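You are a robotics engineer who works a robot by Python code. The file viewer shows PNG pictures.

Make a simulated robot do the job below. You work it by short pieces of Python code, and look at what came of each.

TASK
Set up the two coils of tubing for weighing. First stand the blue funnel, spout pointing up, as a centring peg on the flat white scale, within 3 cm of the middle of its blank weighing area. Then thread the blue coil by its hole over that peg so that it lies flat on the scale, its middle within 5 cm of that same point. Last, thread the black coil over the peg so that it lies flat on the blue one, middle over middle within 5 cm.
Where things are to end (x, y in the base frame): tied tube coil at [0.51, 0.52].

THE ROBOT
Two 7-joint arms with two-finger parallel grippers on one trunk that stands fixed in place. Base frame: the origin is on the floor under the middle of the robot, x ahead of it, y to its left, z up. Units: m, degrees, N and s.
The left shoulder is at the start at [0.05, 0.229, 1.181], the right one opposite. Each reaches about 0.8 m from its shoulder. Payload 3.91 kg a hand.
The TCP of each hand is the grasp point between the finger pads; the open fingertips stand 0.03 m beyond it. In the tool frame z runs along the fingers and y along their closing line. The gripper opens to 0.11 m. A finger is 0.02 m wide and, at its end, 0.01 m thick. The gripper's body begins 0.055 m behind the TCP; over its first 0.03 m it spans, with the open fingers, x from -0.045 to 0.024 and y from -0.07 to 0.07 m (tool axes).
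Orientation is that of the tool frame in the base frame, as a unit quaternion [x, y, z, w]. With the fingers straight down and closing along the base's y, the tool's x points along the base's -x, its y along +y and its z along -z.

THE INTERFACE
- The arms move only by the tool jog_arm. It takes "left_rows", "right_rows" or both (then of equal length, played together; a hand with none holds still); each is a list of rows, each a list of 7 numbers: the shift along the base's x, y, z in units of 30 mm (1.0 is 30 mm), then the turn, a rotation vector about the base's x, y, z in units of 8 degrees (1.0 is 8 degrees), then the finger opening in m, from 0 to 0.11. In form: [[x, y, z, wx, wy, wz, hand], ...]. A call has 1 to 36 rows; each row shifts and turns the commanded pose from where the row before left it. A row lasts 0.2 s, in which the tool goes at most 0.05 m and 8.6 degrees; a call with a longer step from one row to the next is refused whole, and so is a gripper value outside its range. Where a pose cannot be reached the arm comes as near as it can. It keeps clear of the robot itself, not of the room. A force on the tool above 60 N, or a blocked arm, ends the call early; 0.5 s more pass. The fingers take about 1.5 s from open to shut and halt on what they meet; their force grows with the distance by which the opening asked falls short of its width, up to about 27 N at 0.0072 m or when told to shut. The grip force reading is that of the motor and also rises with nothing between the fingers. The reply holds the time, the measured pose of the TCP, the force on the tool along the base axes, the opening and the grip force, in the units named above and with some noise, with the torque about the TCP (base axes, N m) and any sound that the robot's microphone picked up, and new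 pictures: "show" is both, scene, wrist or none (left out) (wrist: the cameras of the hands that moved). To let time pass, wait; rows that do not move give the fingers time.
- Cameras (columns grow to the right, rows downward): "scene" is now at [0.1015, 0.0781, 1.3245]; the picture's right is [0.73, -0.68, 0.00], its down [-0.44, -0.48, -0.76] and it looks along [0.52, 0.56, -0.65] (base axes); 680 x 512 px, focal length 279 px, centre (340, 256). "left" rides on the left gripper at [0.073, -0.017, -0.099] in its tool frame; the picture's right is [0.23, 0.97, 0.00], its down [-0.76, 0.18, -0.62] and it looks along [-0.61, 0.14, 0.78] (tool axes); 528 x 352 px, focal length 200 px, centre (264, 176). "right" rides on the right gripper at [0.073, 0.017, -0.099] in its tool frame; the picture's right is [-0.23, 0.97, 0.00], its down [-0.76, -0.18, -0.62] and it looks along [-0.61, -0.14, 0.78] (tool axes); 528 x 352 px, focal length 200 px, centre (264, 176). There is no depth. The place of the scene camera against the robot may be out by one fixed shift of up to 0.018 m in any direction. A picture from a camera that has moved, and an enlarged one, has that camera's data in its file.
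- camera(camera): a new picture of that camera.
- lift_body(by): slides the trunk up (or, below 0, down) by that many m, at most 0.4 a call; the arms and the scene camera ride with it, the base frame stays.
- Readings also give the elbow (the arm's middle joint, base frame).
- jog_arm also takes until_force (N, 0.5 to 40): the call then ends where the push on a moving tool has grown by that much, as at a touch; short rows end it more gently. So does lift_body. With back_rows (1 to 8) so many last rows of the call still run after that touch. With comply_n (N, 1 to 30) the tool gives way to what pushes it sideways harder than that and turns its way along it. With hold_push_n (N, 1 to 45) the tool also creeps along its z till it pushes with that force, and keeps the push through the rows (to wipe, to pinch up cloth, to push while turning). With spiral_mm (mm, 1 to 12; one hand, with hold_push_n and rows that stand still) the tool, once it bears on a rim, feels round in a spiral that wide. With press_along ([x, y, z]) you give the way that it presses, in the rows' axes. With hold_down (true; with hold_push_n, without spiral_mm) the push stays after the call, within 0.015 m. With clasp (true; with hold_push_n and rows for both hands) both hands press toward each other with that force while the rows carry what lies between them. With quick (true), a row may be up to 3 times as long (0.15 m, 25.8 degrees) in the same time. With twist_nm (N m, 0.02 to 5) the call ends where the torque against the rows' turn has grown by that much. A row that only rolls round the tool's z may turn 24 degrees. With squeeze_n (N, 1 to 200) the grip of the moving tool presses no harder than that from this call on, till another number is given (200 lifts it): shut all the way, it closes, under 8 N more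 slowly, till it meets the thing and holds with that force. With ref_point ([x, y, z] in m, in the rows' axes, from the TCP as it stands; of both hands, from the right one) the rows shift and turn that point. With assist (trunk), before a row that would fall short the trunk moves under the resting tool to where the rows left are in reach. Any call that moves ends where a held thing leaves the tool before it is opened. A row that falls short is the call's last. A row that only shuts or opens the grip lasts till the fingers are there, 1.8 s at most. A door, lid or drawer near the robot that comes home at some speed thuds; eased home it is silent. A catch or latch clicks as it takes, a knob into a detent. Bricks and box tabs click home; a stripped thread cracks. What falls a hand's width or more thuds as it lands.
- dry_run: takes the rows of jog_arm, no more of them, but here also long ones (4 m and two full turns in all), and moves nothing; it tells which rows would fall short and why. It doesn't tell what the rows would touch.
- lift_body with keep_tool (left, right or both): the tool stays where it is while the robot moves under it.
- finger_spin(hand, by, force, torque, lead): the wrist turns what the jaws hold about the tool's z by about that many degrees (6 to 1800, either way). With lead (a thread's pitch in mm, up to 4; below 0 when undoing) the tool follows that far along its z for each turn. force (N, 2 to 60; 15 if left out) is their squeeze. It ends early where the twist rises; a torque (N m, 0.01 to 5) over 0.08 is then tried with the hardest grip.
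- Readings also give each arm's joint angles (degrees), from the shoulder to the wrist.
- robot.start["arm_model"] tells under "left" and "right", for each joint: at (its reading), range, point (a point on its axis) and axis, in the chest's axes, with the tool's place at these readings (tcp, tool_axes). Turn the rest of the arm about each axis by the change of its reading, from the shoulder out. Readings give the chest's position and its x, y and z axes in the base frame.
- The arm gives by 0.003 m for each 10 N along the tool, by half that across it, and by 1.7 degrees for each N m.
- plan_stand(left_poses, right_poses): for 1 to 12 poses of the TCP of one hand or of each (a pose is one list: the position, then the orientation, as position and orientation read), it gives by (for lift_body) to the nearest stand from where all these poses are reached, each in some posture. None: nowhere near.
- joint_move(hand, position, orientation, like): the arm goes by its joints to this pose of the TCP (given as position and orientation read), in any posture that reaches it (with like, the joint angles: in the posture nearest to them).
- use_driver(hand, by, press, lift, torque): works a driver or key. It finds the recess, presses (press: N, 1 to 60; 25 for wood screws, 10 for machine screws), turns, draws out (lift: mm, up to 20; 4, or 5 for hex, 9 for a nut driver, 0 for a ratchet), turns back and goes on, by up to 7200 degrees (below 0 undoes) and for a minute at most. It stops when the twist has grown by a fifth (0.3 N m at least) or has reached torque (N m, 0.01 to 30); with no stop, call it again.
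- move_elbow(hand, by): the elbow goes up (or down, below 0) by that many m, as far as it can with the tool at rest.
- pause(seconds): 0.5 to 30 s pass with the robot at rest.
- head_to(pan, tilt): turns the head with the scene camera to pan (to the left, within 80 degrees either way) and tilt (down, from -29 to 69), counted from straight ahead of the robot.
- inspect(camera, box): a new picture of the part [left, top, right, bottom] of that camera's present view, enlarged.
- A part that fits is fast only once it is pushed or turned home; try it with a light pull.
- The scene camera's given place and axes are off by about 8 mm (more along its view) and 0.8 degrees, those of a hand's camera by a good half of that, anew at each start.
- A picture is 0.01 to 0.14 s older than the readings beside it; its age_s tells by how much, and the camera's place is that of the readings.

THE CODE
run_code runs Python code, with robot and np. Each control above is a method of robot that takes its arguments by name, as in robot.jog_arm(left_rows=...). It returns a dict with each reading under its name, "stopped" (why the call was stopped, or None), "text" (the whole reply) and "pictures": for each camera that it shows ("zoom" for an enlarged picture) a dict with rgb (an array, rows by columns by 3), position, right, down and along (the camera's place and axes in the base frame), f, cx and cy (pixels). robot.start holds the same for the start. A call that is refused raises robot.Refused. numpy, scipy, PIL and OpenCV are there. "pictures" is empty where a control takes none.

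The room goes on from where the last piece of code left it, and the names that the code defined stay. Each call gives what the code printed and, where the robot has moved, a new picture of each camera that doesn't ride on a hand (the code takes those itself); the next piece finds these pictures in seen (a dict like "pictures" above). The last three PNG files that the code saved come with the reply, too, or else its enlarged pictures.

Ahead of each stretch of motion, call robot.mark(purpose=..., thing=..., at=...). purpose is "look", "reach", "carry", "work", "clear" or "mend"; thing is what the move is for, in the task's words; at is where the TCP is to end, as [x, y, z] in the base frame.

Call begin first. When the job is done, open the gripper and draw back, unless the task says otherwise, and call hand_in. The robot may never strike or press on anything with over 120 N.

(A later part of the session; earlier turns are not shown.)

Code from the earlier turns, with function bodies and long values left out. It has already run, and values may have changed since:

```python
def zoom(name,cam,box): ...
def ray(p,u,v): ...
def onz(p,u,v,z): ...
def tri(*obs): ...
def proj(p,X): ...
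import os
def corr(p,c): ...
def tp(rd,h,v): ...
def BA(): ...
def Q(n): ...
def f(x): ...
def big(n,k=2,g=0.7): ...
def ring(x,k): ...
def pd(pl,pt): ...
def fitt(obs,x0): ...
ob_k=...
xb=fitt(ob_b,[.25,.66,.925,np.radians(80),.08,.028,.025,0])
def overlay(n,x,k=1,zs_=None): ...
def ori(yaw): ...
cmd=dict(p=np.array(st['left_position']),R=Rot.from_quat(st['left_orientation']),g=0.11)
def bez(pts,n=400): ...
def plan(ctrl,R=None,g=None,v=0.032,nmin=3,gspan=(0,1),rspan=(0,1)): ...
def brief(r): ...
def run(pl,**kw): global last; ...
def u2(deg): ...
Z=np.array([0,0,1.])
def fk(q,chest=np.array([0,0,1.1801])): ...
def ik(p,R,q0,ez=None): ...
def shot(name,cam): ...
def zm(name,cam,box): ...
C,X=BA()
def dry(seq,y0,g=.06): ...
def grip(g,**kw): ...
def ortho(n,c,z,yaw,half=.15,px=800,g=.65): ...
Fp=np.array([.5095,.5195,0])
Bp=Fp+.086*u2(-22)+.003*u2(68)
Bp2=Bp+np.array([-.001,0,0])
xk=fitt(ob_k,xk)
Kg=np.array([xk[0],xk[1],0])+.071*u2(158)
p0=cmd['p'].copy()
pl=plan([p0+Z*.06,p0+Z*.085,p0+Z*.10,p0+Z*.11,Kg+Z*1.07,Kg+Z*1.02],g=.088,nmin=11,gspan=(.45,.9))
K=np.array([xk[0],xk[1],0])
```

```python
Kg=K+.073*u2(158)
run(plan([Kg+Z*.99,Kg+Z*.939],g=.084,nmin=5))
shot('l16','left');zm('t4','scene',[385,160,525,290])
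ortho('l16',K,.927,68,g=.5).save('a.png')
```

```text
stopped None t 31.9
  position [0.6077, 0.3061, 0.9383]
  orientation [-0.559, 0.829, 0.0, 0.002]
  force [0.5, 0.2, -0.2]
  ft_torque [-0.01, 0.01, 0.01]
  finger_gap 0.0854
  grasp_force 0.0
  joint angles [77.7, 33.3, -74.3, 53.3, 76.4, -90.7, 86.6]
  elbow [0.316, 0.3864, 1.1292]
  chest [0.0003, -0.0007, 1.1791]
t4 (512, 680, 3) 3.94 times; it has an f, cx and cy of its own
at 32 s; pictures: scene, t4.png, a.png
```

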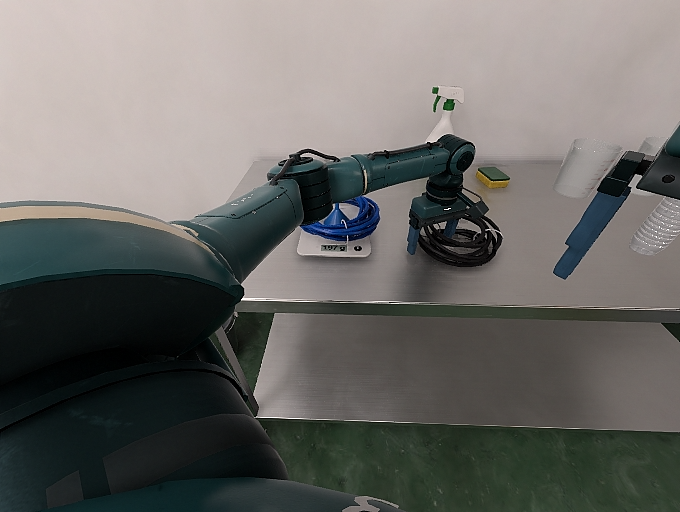

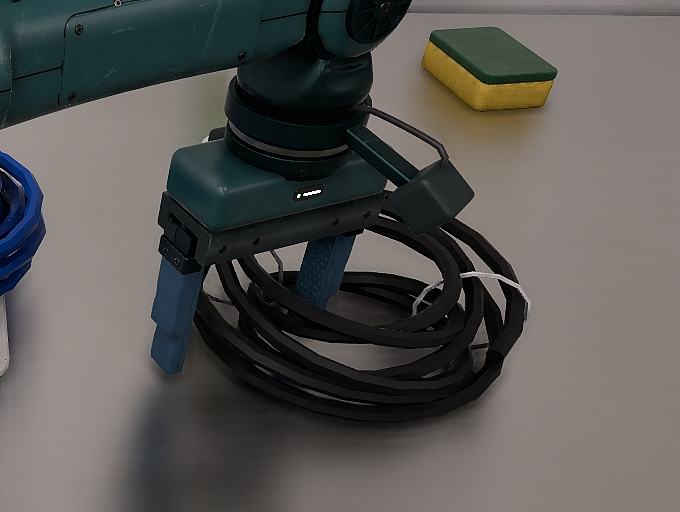

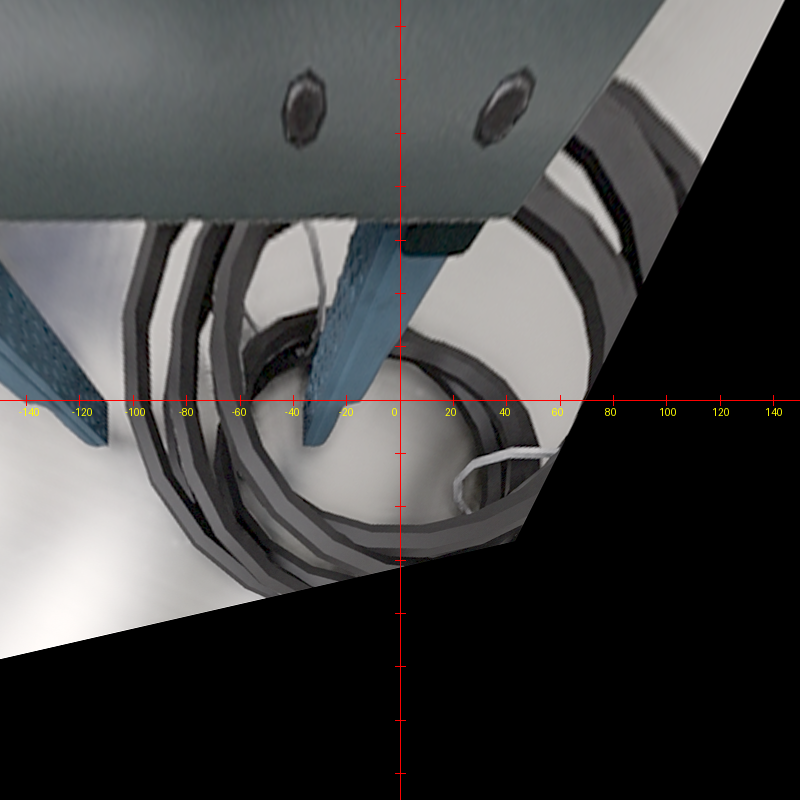

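```python
grip(0)
shot('l17','left');zm('t5','scene',[385,160,525,290])
ortho('l17',K,.927,68,g=.5).save('a.png');big('l17',2,.6).save('b.png')
```

```text
stopped None t 33.3
  position [0.6078, 0.3061, 0.9385]
  orientation [-0.559, 0.829, 0.0, 0.002]
  force [0.0, 0.4, 0.1]
  ft_torque [0.01, 0.01, -0.02]
  finger_gap 0.0581
  grasp_force 27.1
  joint angles [77.7, 33.3, -74.3, 53.3, 76.4, -90.7, 86.6]
  elbow [0.316, 0.3864, 1.1292]
  chest [0.0003, -0.0007, 1.1791]
t5 (512, 680, 3) 3.94 times; it has an f, cx and cy of its own
at 33 s; pictures: scene, t5.png, a.png, b.png
```

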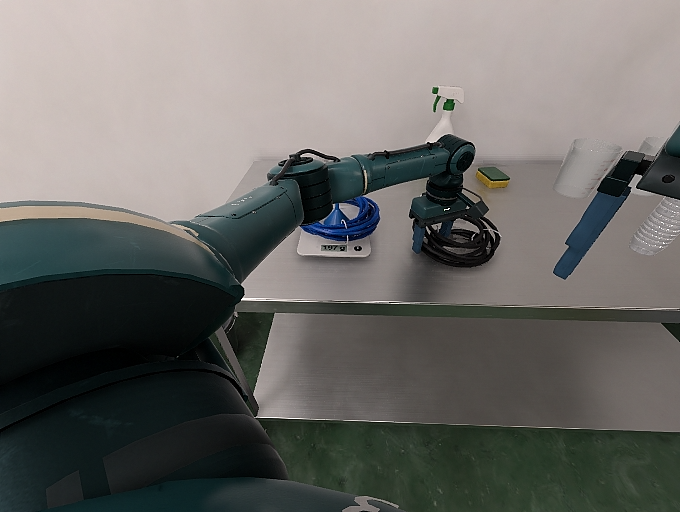

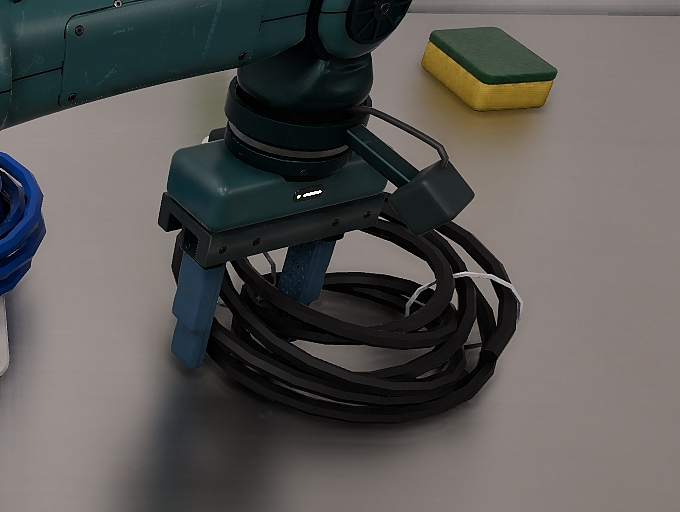

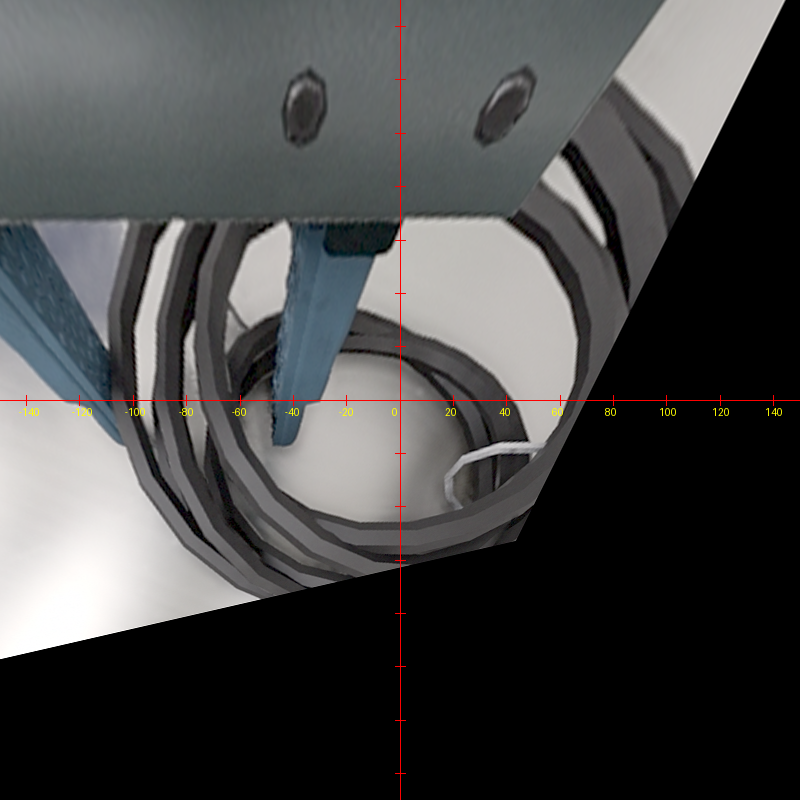

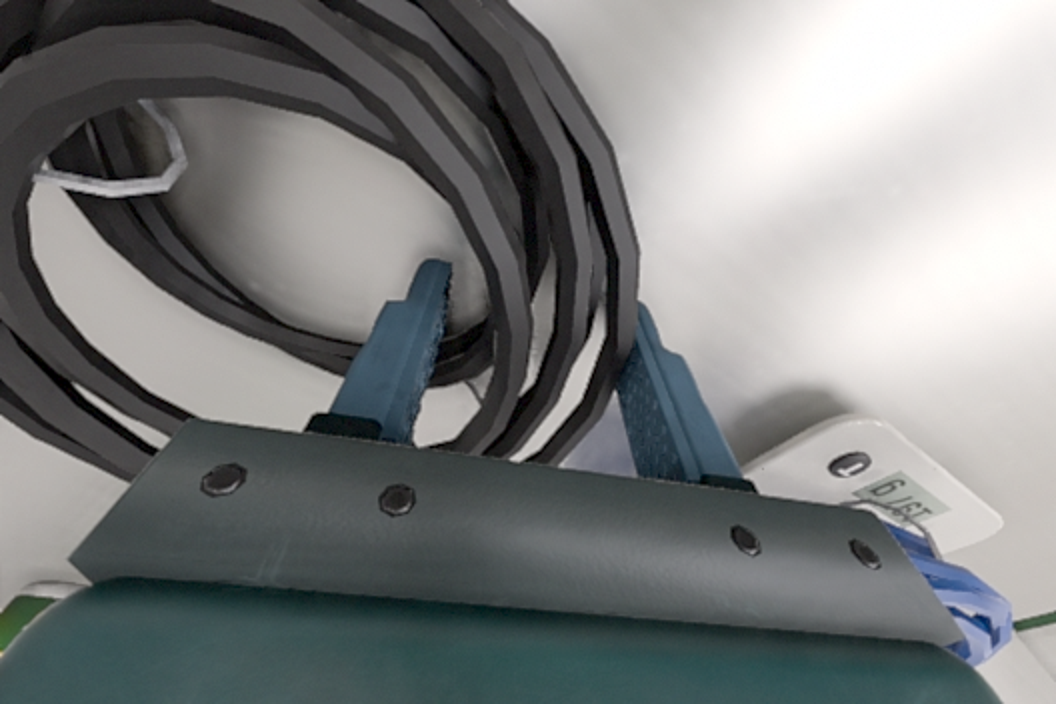

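```python
Kp=np.array([.5095,.519,0])+.069*u2(158)-.001*u2(68)
robot.mark(purpose='carry',thing='black coil',at=[float(Kp[0]),float(Kp[1]),1.012])
p0=cmd['p'].copy()
pl=plan([p0+Z*.08,Kg+Z*1.08,Kg+Z*1.09,Kp+Z*1.085,Kp+Z*1.08,Kp+Z*1.04],nmin=14)
print(pl[2]);t=robot.dry_run(left_rows=pl[0])['text'];print(t)
assert 'every row' in t
run(pl)
shot('l18','left');zm('t5','scene',[265,130,425,270]);big('l18',2,.6).save('a.png')
print(proj(Q('l18'),Fp+Z*.9925)*2)
```

```text
[[0.6075 0.3049 0.939 ]
 [0.6075 0.3049 0.9449]
 [0.6075 0.3049 0.9616]
 [0.6072 0.3053 0.9871]
 [0.6048 0.3089 1.0195]
 [0.5936 0.3254 1.051 ]
 [0.5726 0.3564 1.0686]
 [0.5486 0.3916 1.0764]
 [0.5243 0.4274 1.0794]
 [0.5009 0.4618 1.0794]
 [0.4796 0.4932 1.0769]
 [0.4615 0.5199 1.0716]
 [0.4486 0.5389 1.061 ]
 [0.4452 0.5438 1.0459]
 [0.4451 0.5439 1.04  ]]
every row is in reach
stopped None t 36.5
  position [0.4427, 0.5459, 1.0384]
  orientation [-0.56, 0.828, 0.001, 0.002]
  force [0.4, 0.6, -0.9]
  ft_torque [0.09, 0.13, 0.01]
  finger_gap 0.0581
  grasp_force 27.1
  joint angles [80.2, 74.8, -67.9, 75.4, 84.1, -101.5, 67.6]
  elbow [0.1499, 0.5236, 1.1737]
  chest [0.0004, -0.0006, 1.179]
t5 (512, 680, 3) 3.66 times; it has an f, cx and cy of its own
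[339.5491 242.3044]
at 37 s; pictures: scene, t5.png, a.png
```

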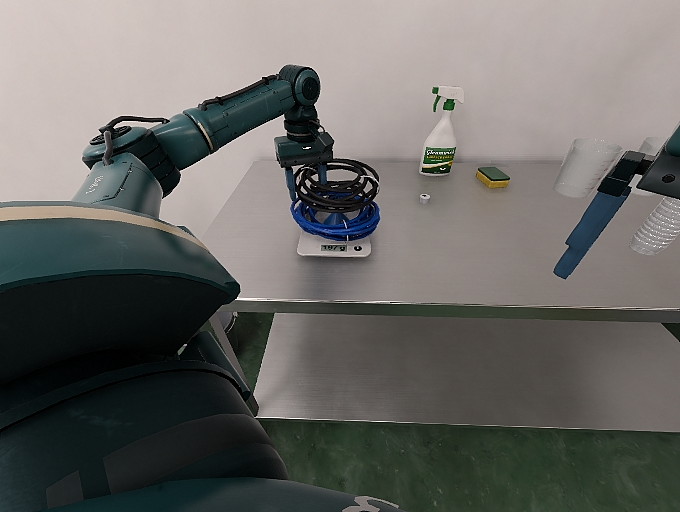

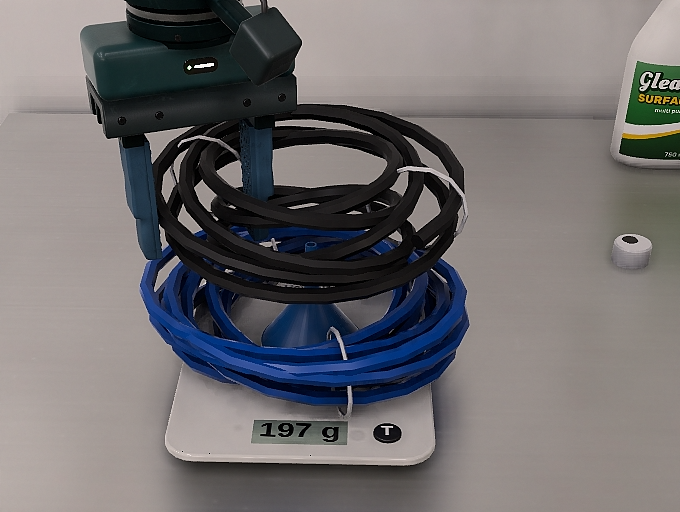

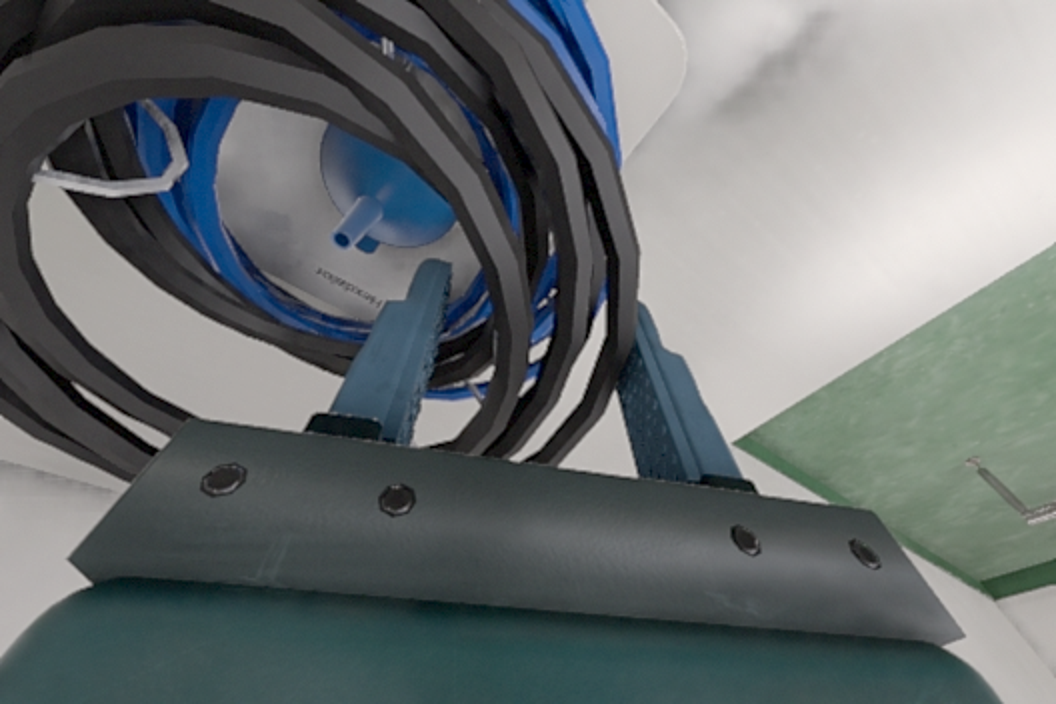

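```python
Kp2=Kp+np.array([.0012,-.0012,0])
run(plan([Kp2+Z*1.025,Kp2+Z*.994],nmin=8),until_force=2.5)
shot('l19','left');zm('t5','scene',[265,140,425,270]);big('l19',2,.6).save('a.png')
print(proj(Q('l19'),Fp+Z*.9925)*2)
```

```text
time_s: 38.7
left_position: [0.4454, 0.5443, 1.01]
left_orientation: [-0.56, 0.828, 0.001, 0.002]
left_force: [-0.6, -0.2, -1.2]
left_ft_torque: [0.04, 0.06, -0.05]
left_finger_gap: 0.0581
left_grasp_force: 26.4
left_joint angles: [76.5, 75.1, -68.6, 76.0, 84.4, -97.2, 68.0]
left_elbow: [0.1479, 0.5217, 1.1628]
right_position: [0.3517, 0.0081, 1.1899]
right_orientation: [0.001, 1.0, 0.0, 0.0]
right_force: [0.8, -1.1, -0.2]
right_ft_torque: [-0.01, -0.02, -0.02]
right_finger_gap: 0.11
right_grasp_force: 0.1
right_joint angles: [126.1, 14.5, -93.1, 97.4, -54.6, 91.7, -97.5]
right_elbow: [0.2963, -0.29, 1.3556]
left joints allow a turn about the tool's z of: [240.0, -100.0]
trunk travel left (down, up): [-0.4, 0.103]
chest position: [0.0004, -0.0007, 1.179]
chest axes: [[1.0, 0.0, -0.0001], [0.0, 1.0, 0.0], [0.0001, 0.0, 1.0]]
head pan, tilt: [47.3, 40.4]
stopped in row 6 (left hand): the force on the tool changed by as much as was asked; the commanded pose now lies on the row's line, as far along as the tool got
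t5 (512, 680, 3) 3.94 times; it has an f, cx and cy of its own
[309.923  282.7903]
at 39 s; pictures: scene, t5.png, a.png
```

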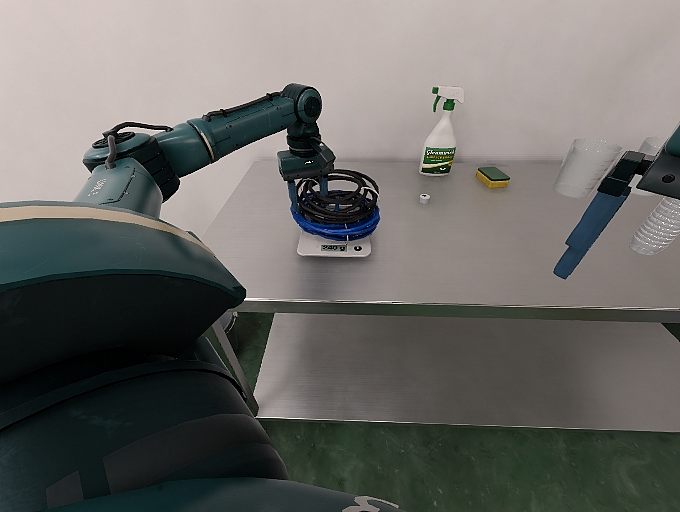

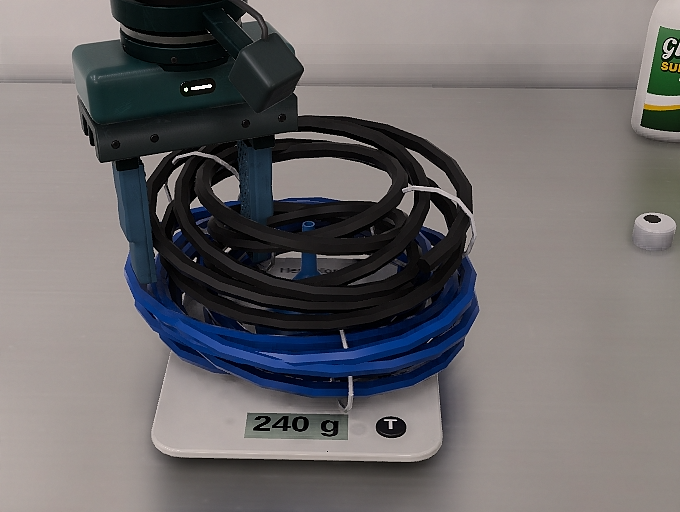

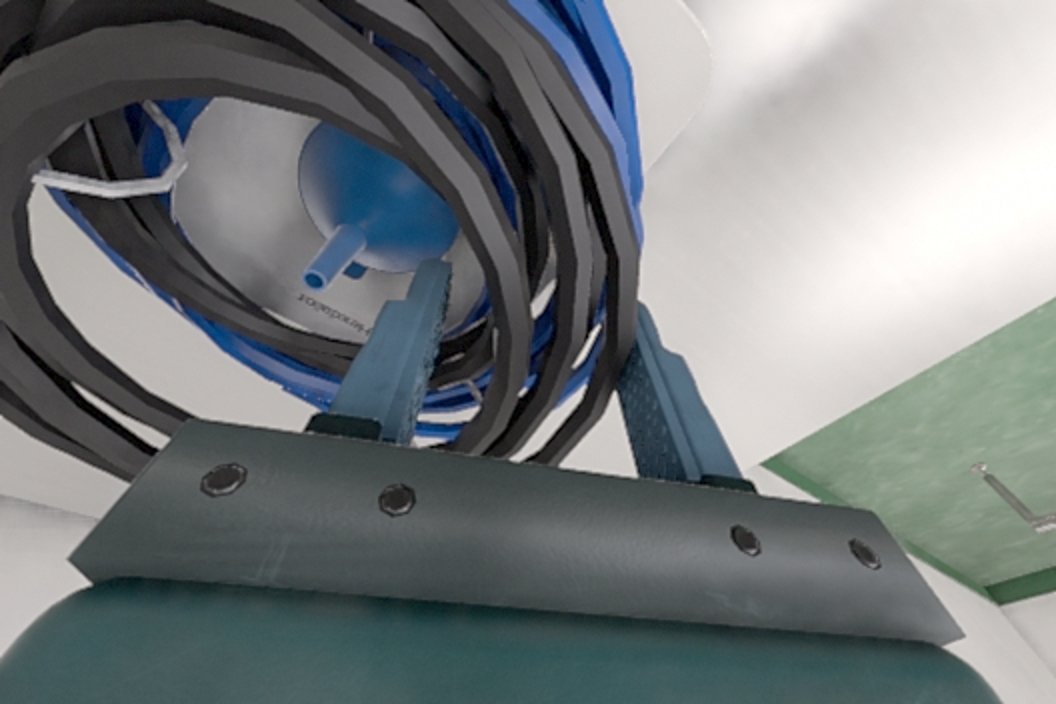

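```python
robot.mark(purpose='clear',thing='black coil',at=[.39,.53,1.14])
grip(.074)
shot('l19','left');zm('t5','scene',[265,140,425,270]);big('l19',2,.6).save('a.png')
```

```text
stopped None t 39.2
  position [0.4455, 0.5442, 1.0101]
  orientation [-0.56, 0.828, 0.001, 0.002]
  force [0.5, 0.8, 0.6]
  ft_torque [0.0, 0.03, 0.02]
  finger_gap 0.0739
  grasp_force 0.0
  joint angles [76.5, 75.0, -68.6, 76.0, 84.4, -97.2, 68.0]
  elbow [0.1479, 0.5217, 1.1628]
  chest [0.0003, -0.0006, 1.179]
t5 (512, 680, 3) 3.94 times; it has an f, cx and cy of its own
at 39 s; pictures: scene, t5.png, a.png
```

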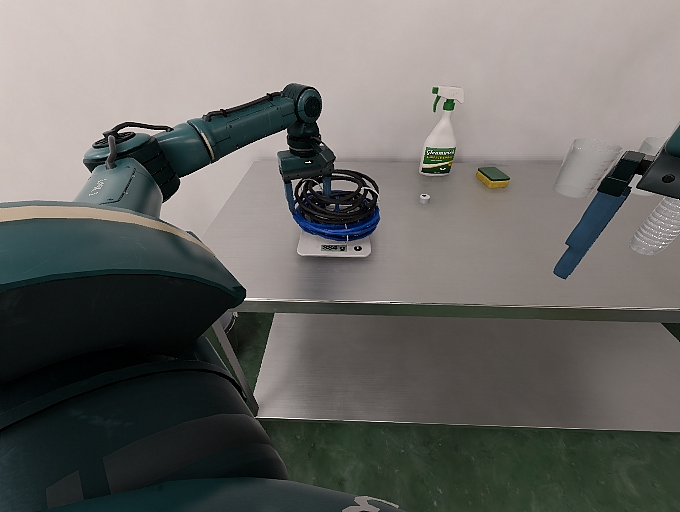

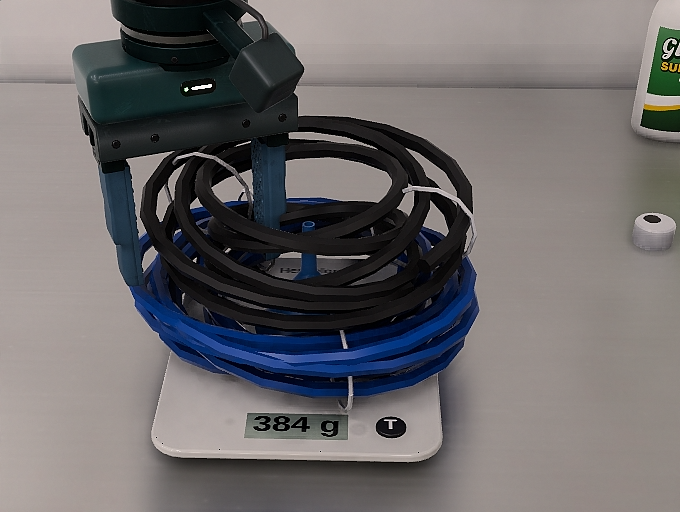

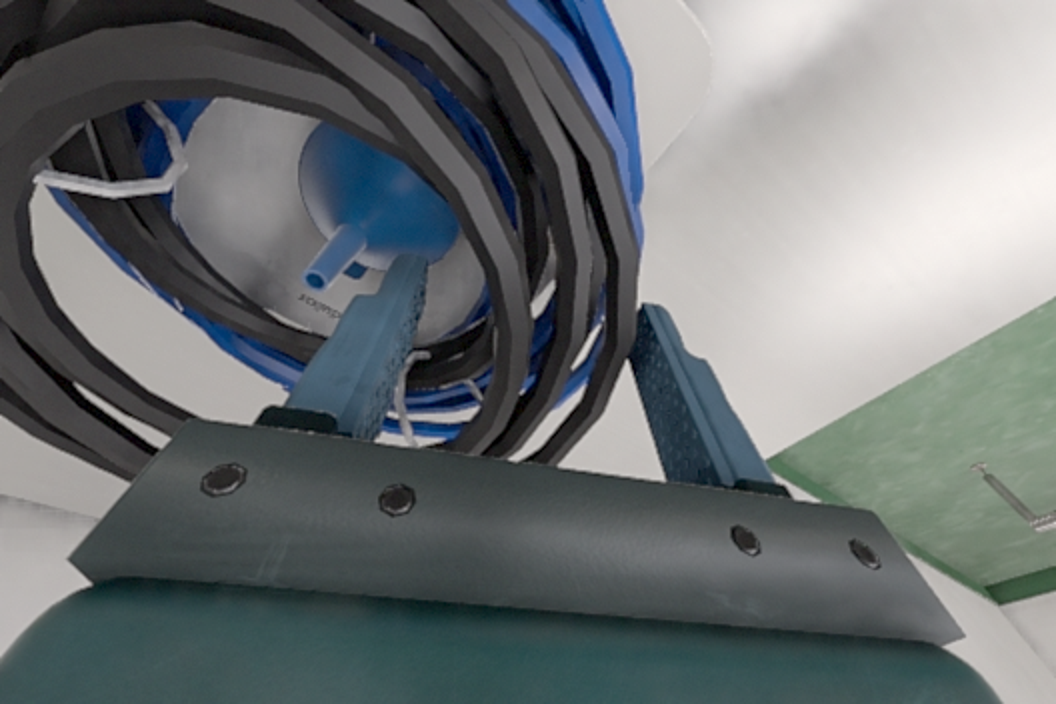

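```python
p0=cmd['p'].copy();E=np.array([.385,.525,1.15])
robot.mark(purpose='clear',thing='black coil',at=[.385,.525,1.15])
pl=plan([p0+Z*.06,p0+Z*.09,p0+Z*.12,E],g=.11,nmin=8,gspan=(.55,1))
print(pl[2]);t=robot.dry_run(left_rows=pl[0])['text'];print(t)
assert 'every row' in t
run(pl)
shot('l20','left');zm('t6','scene',[265,150,415,270]);zm('l21','left',[90,70,290,210]);os.remove('l21.png');big('l21',2,.6).save('a.png')
```

```text
[[0.4454 0.5443 1.01  ]
 [0.4454 0.5443 1.0174]
 [0.4454 0.5443 1.0368]
 [0.4451 0.5442 1.0642]
 [0.4421 0.5432 1.0954]
 [0.4293 0.5391 1.1234]
 [0.4086 0.5325 1.1399]
 [0.3916 0.5271 1.1477]
 [0.385  0.525  1.15  ]]
every row is in reach
stopped None t 41.3
  position [0.3837, 0.5237, 1.1484]
  orientation [-0.56, 0.828, 0.001, 0.002]
  force [0.0, -0.1, -0.5]
  ft_torque [0.03, 0.0, -0.02]
  finger_gap 0.1099
  grasp_force 0.0
  joint angles [116.6, 80.8, -91.3, 86.1, 92.5, -115.0, 73.9]
  elbow [0.1117, 0.5328, 1.2119]
  chest [0.0009, -0.0003, 1.1798]
t6 (512, 680, 3) 4.27 times; it has an f, cx and cy of its own
l21 (352, 528, 3) 2.51 times; it has an f, cx and cy of its own
at 41 s; pictures: scene, t6.png, a.png
```

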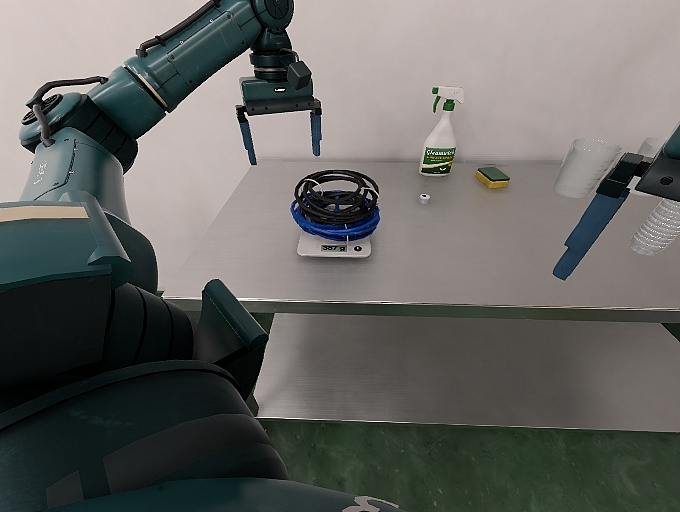

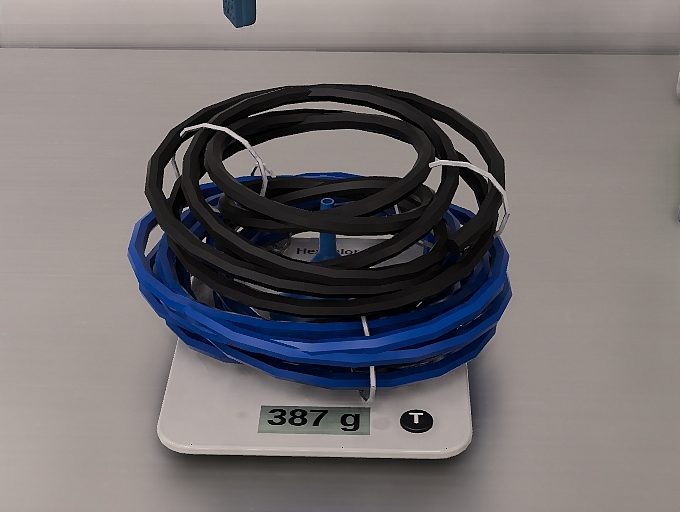

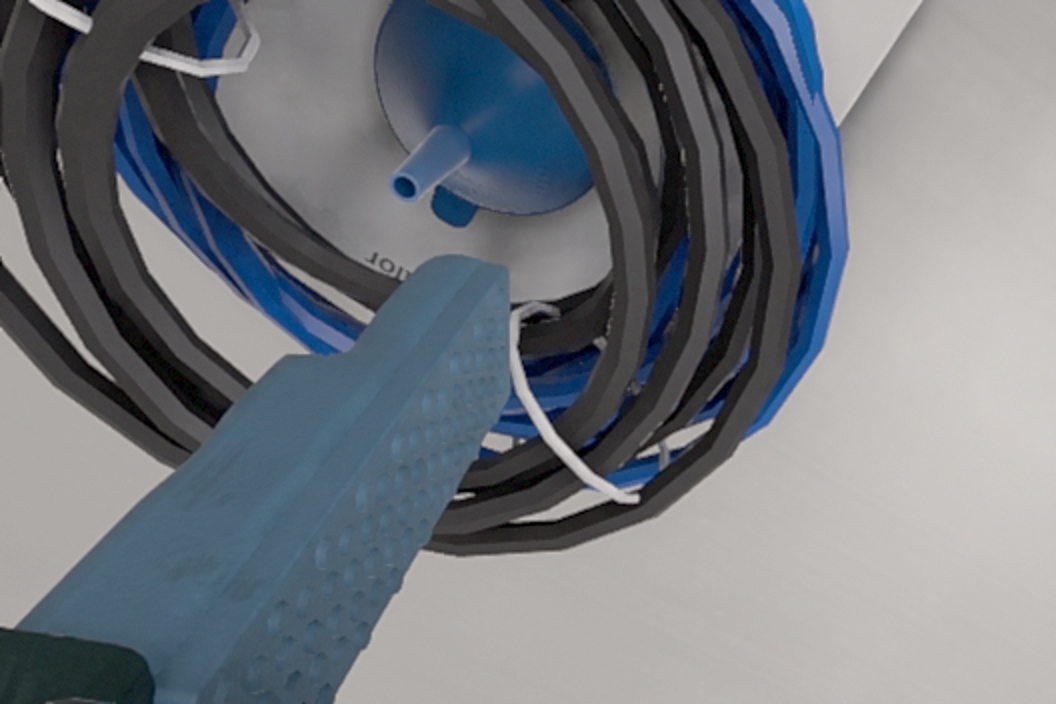

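```python
print('spout',tri((Q('t6'),327,201),(Q('l21'),404/2,187/2)))
print('T key',onz(Q('t6'),416.5,419,.9184),X['T'])
mk=xk.copy();mk[:3]=[.51,.52,.998]
mb=xb.copy();mb[:3]=[.51,.52,.947]
overlay('t6',mk,1).save('a.png');overlay('t6',mb,1).save('b.png');ortho('l20',[.51,.52],.998,68,g=.55).save('c.png')
```

```text
spout (array([0.5096, 0.5187, 0.9923]), [0.0003, 0.0003])
T key [0.4725 0.4093 0.9184] [0.4723 0.4093 0.9184]
at 41 s; pictures: a.png, b.png, c.png
```

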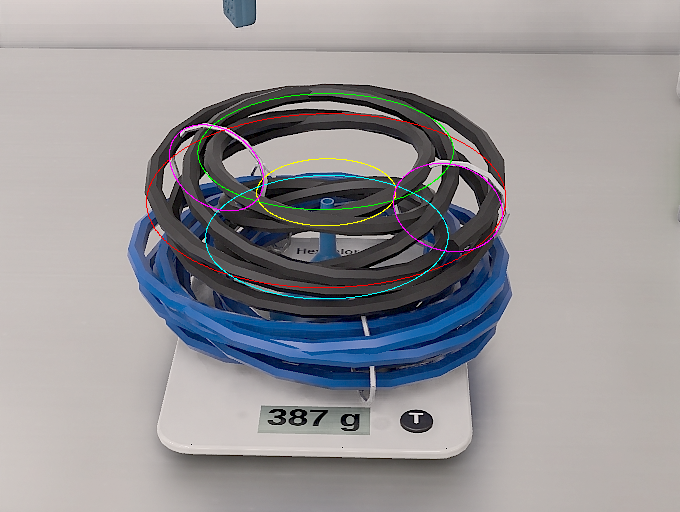

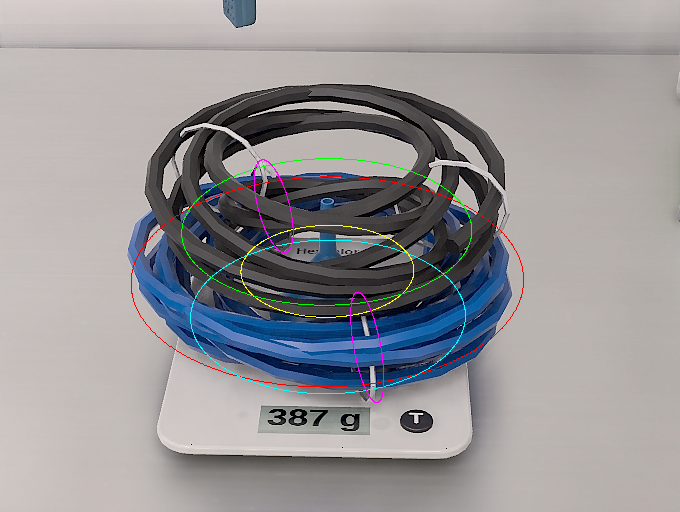

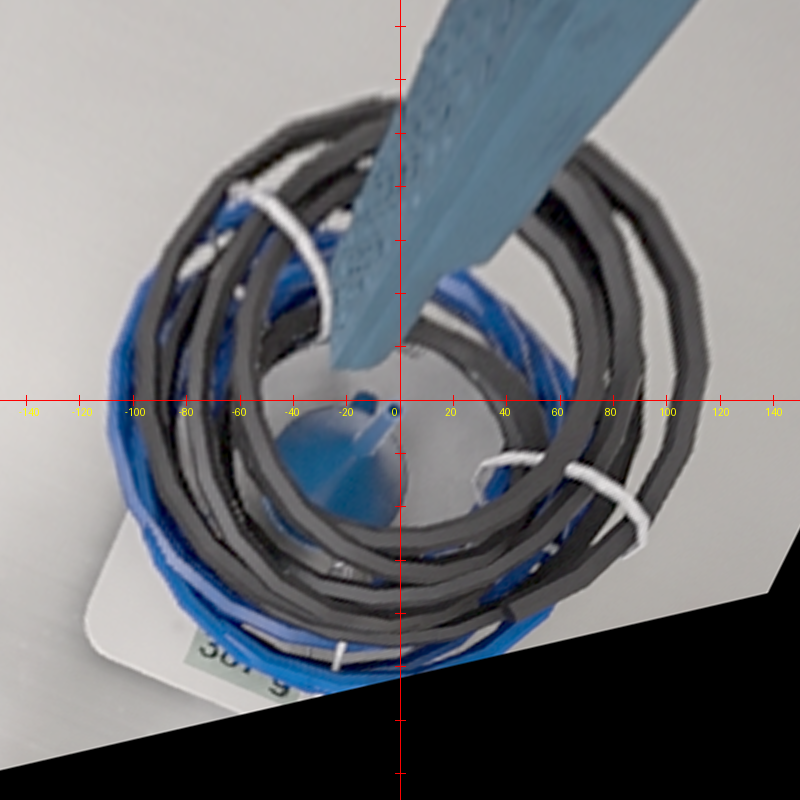

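Request:
hand_in()

```text
Handed in.
```

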